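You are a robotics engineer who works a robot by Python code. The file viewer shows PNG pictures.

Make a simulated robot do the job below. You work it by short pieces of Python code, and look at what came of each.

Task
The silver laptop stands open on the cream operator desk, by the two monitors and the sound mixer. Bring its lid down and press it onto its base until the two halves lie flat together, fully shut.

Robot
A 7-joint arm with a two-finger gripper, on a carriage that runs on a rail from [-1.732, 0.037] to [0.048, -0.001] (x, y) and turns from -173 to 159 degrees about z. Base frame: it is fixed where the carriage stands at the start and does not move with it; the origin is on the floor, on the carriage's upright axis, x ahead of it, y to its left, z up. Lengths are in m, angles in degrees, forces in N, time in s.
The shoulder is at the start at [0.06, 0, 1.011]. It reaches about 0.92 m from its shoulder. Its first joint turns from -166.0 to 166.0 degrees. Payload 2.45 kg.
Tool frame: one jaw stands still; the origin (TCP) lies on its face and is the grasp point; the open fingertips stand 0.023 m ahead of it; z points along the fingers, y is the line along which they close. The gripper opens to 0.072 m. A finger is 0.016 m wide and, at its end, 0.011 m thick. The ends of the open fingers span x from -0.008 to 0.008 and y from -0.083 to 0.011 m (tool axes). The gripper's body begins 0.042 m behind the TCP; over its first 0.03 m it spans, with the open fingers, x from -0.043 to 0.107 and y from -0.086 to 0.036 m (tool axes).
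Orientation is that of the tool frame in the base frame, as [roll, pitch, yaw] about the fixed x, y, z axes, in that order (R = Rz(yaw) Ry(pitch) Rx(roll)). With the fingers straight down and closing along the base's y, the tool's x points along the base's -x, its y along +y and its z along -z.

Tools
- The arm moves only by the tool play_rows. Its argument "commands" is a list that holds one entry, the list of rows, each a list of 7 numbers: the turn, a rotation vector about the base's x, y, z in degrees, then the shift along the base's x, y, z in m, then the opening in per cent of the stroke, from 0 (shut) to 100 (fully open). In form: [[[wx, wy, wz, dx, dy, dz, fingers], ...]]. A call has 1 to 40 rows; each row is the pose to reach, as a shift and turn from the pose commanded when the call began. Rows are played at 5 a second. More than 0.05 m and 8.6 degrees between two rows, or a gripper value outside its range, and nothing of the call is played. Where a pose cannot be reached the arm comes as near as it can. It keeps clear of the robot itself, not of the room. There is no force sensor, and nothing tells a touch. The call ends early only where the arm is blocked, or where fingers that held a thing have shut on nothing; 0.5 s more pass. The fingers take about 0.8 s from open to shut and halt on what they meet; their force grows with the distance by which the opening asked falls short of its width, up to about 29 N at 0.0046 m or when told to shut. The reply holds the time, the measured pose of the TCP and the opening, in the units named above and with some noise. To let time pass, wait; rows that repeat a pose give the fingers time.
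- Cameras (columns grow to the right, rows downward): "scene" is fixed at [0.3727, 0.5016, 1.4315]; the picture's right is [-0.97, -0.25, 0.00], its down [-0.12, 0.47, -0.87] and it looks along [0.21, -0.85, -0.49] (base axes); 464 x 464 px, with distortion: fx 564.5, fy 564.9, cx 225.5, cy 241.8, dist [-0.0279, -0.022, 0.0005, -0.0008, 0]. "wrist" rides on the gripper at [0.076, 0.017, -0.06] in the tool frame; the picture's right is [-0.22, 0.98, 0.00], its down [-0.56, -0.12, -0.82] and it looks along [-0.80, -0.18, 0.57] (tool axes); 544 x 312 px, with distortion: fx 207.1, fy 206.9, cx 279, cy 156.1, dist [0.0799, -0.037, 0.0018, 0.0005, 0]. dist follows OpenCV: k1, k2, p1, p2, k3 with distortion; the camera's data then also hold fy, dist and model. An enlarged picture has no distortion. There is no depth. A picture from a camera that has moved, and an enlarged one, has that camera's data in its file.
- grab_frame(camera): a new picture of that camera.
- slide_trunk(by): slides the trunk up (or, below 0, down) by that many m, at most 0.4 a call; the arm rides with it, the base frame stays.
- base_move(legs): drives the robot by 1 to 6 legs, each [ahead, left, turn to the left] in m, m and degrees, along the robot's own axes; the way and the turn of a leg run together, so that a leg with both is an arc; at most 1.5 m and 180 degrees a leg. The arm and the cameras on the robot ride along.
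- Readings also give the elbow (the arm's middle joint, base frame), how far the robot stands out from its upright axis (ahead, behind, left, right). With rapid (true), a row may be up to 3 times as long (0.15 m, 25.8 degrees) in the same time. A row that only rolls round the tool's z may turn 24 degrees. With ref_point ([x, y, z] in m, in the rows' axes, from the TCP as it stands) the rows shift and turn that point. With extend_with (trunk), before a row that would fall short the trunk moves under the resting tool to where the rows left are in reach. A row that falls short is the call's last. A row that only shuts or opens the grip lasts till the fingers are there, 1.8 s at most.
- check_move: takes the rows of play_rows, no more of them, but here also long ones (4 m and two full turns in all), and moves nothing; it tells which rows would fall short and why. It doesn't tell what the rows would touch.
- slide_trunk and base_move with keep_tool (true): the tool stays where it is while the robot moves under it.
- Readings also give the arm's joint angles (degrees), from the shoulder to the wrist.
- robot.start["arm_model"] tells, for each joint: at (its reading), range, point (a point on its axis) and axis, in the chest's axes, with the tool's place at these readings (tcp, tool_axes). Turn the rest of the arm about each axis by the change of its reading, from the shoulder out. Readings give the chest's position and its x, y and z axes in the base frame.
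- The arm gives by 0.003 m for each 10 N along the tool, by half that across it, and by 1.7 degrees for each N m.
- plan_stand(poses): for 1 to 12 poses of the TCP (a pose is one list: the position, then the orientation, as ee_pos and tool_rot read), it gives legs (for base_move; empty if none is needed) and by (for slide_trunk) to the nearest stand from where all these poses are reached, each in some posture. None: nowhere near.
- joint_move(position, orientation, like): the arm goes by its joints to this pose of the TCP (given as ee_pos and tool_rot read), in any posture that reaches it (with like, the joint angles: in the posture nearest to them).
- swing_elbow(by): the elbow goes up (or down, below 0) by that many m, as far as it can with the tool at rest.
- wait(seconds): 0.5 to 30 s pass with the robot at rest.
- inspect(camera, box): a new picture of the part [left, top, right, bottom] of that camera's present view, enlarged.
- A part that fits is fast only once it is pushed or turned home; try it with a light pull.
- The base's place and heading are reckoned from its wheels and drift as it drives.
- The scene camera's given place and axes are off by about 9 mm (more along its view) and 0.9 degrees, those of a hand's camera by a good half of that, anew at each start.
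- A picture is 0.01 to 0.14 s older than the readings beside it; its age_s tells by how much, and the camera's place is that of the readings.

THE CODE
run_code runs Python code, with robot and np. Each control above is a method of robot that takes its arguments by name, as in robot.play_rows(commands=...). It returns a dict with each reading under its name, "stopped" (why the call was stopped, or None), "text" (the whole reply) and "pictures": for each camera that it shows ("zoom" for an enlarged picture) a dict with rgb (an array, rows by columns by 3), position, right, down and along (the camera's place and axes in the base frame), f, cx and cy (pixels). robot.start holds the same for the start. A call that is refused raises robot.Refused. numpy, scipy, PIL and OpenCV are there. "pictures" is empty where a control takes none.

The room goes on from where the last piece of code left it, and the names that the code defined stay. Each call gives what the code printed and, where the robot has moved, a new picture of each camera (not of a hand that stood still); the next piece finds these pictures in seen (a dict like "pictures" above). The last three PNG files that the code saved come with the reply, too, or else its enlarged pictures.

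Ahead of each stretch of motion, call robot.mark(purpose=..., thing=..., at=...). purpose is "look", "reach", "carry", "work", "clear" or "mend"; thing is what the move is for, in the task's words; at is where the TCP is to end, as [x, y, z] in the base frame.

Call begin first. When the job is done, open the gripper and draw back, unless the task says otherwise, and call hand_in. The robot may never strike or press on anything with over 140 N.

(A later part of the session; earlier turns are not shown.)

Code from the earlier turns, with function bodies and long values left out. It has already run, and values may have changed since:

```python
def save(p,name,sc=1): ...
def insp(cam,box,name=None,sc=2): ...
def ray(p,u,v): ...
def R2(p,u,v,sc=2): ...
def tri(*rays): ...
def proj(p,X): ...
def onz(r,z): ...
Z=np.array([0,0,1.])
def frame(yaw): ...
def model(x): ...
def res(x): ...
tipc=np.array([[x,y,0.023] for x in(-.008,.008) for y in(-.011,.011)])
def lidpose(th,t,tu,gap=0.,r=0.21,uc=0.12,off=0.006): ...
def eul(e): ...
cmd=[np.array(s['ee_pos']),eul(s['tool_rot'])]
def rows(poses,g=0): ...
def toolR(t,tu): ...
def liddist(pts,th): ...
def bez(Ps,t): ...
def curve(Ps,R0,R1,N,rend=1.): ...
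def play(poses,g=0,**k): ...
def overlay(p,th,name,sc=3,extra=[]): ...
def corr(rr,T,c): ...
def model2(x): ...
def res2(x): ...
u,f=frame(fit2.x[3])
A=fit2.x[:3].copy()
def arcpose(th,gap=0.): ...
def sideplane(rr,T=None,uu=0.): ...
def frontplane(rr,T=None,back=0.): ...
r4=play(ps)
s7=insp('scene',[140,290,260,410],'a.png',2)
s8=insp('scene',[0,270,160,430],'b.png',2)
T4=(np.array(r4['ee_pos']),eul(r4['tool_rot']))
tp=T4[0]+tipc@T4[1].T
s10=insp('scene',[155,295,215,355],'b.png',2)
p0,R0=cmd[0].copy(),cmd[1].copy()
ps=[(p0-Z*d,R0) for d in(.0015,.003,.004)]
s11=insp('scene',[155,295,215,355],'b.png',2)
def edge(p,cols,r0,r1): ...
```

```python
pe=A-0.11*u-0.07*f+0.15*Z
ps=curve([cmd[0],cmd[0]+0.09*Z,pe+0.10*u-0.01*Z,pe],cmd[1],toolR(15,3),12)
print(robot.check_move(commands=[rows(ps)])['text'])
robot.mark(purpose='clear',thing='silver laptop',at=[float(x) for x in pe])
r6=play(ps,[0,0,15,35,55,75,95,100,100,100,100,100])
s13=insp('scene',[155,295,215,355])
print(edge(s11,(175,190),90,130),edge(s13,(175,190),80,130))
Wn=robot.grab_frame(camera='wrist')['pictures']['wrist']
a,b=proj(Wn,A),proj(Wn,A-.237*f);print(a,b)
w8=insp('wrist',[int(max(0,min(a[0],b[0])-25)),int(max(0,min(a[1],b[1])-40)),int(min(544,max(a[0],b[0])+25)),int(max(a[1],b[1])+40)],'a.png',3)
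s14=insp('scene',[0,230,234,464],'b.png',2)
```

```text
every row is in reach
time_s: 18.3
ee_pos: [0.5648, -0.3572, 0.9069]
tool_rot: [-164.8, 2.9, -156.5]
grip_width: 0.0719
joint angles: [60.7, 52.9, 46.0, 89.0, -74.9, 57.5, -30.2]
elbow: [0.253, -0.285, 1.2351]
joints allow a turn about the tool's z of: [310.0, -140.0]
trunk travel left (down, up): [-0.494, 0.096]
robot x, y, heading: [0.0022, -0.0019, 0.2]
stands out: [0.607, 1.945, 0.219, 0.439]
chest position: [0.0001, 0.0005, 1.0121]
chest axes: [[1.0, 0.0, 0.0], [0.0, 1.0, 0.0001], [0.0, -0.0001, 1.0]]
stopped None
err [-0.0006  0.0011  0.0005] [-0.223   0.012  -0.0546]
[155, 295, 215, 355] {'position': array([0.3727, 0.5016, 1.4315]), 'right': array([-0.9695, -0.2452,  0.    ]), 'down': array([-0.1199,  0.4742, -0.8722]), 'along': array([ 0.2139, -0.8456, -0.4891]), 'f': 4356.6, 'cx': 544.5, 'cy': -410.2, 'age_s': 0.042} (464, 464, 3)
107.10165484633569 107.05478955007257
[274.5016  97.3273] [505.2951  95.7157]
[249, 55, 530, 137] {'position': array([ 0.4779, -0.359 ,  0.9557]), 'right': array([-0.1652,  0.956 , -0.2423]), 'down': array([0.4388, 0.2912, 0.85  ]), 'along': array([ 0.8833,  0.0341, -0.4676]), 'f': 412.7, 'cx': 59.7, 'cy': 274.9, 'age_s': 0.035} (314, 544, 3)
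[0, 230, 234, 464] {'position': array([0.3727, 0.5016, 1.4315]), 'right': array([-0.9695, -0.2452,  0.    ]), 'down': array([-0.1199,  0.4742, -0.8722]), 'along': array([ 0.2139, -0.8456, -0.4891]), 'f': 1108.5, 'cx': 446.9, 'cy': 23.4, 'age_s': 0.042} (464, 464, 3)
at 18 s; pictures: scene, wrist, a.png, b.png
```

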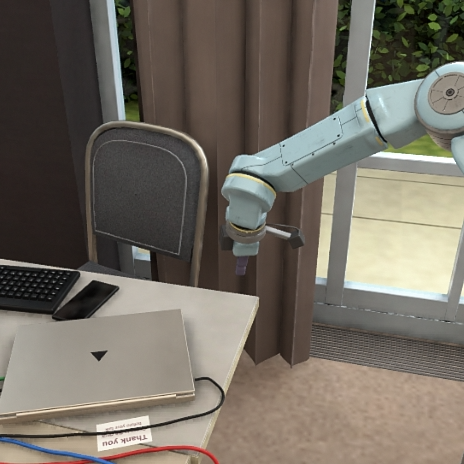

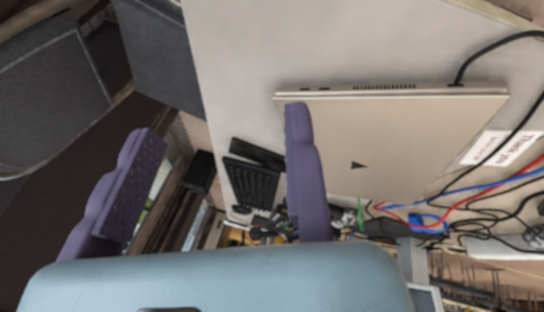

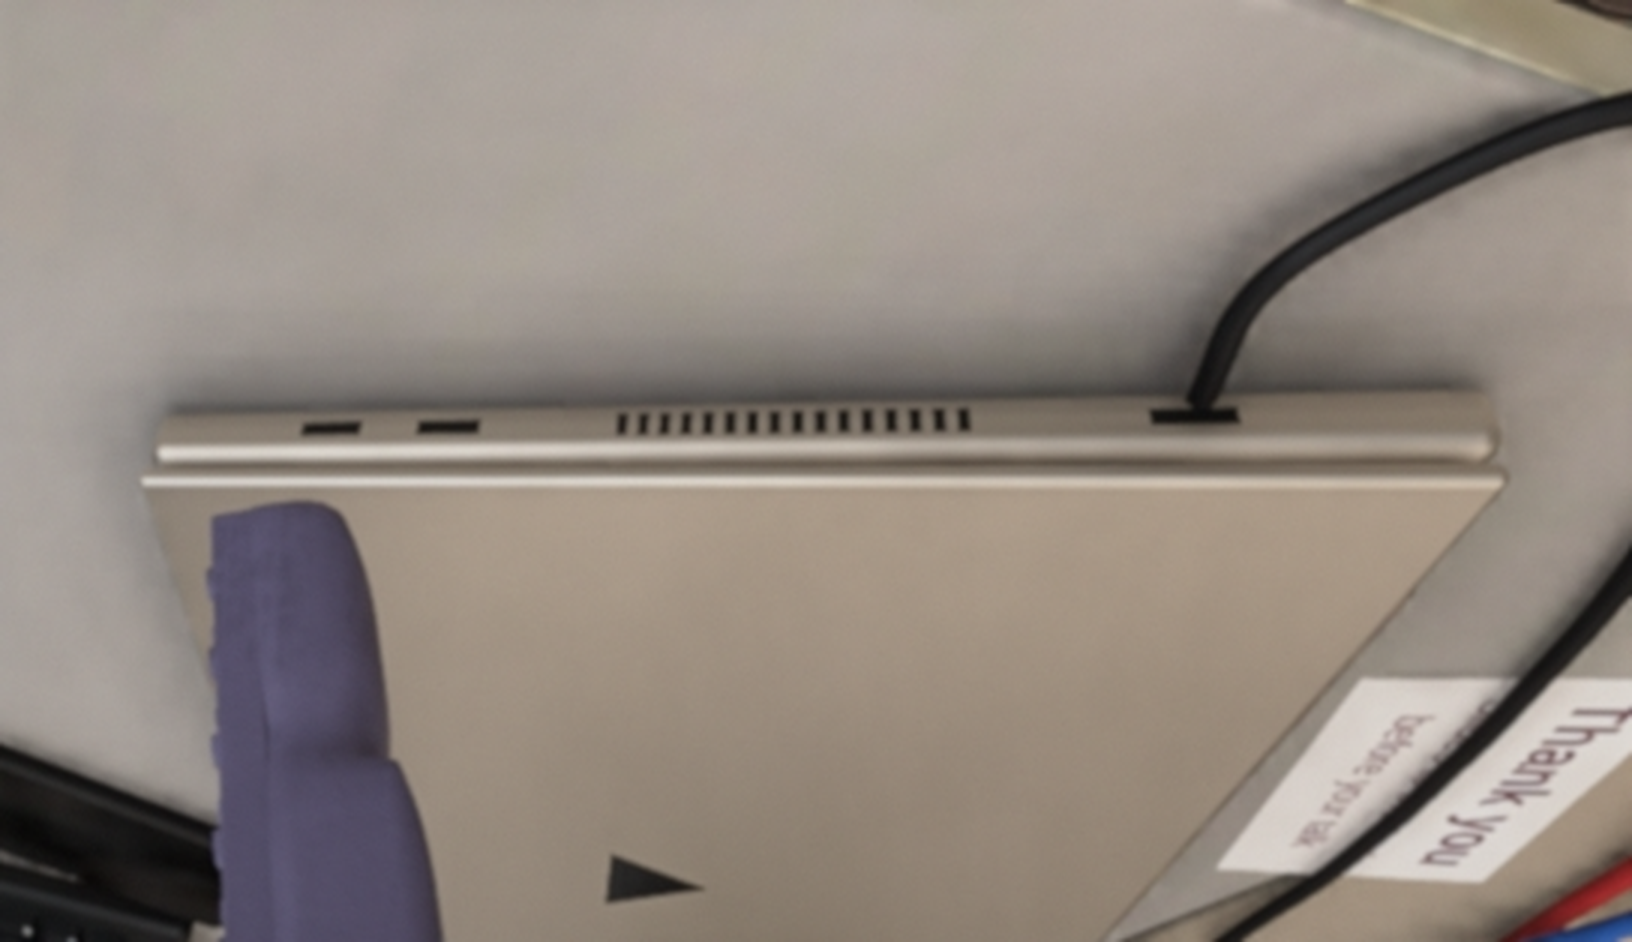

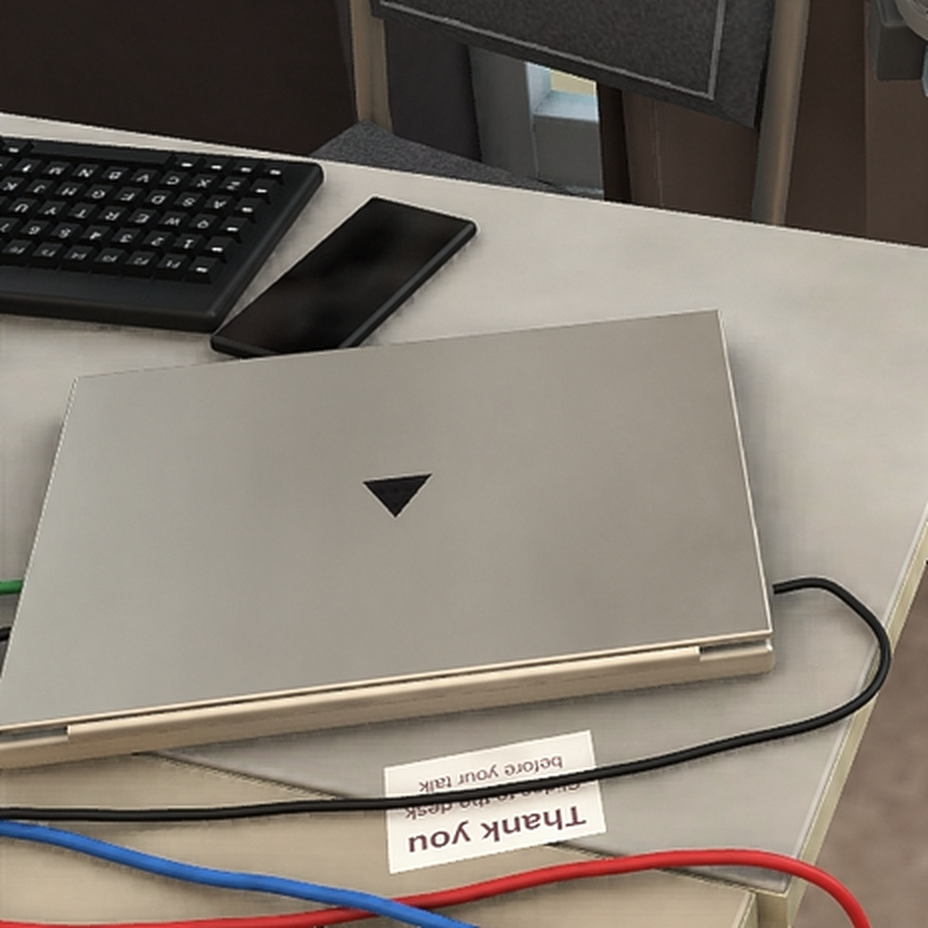

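Request:
hand_in()

```text
Handed in.
```

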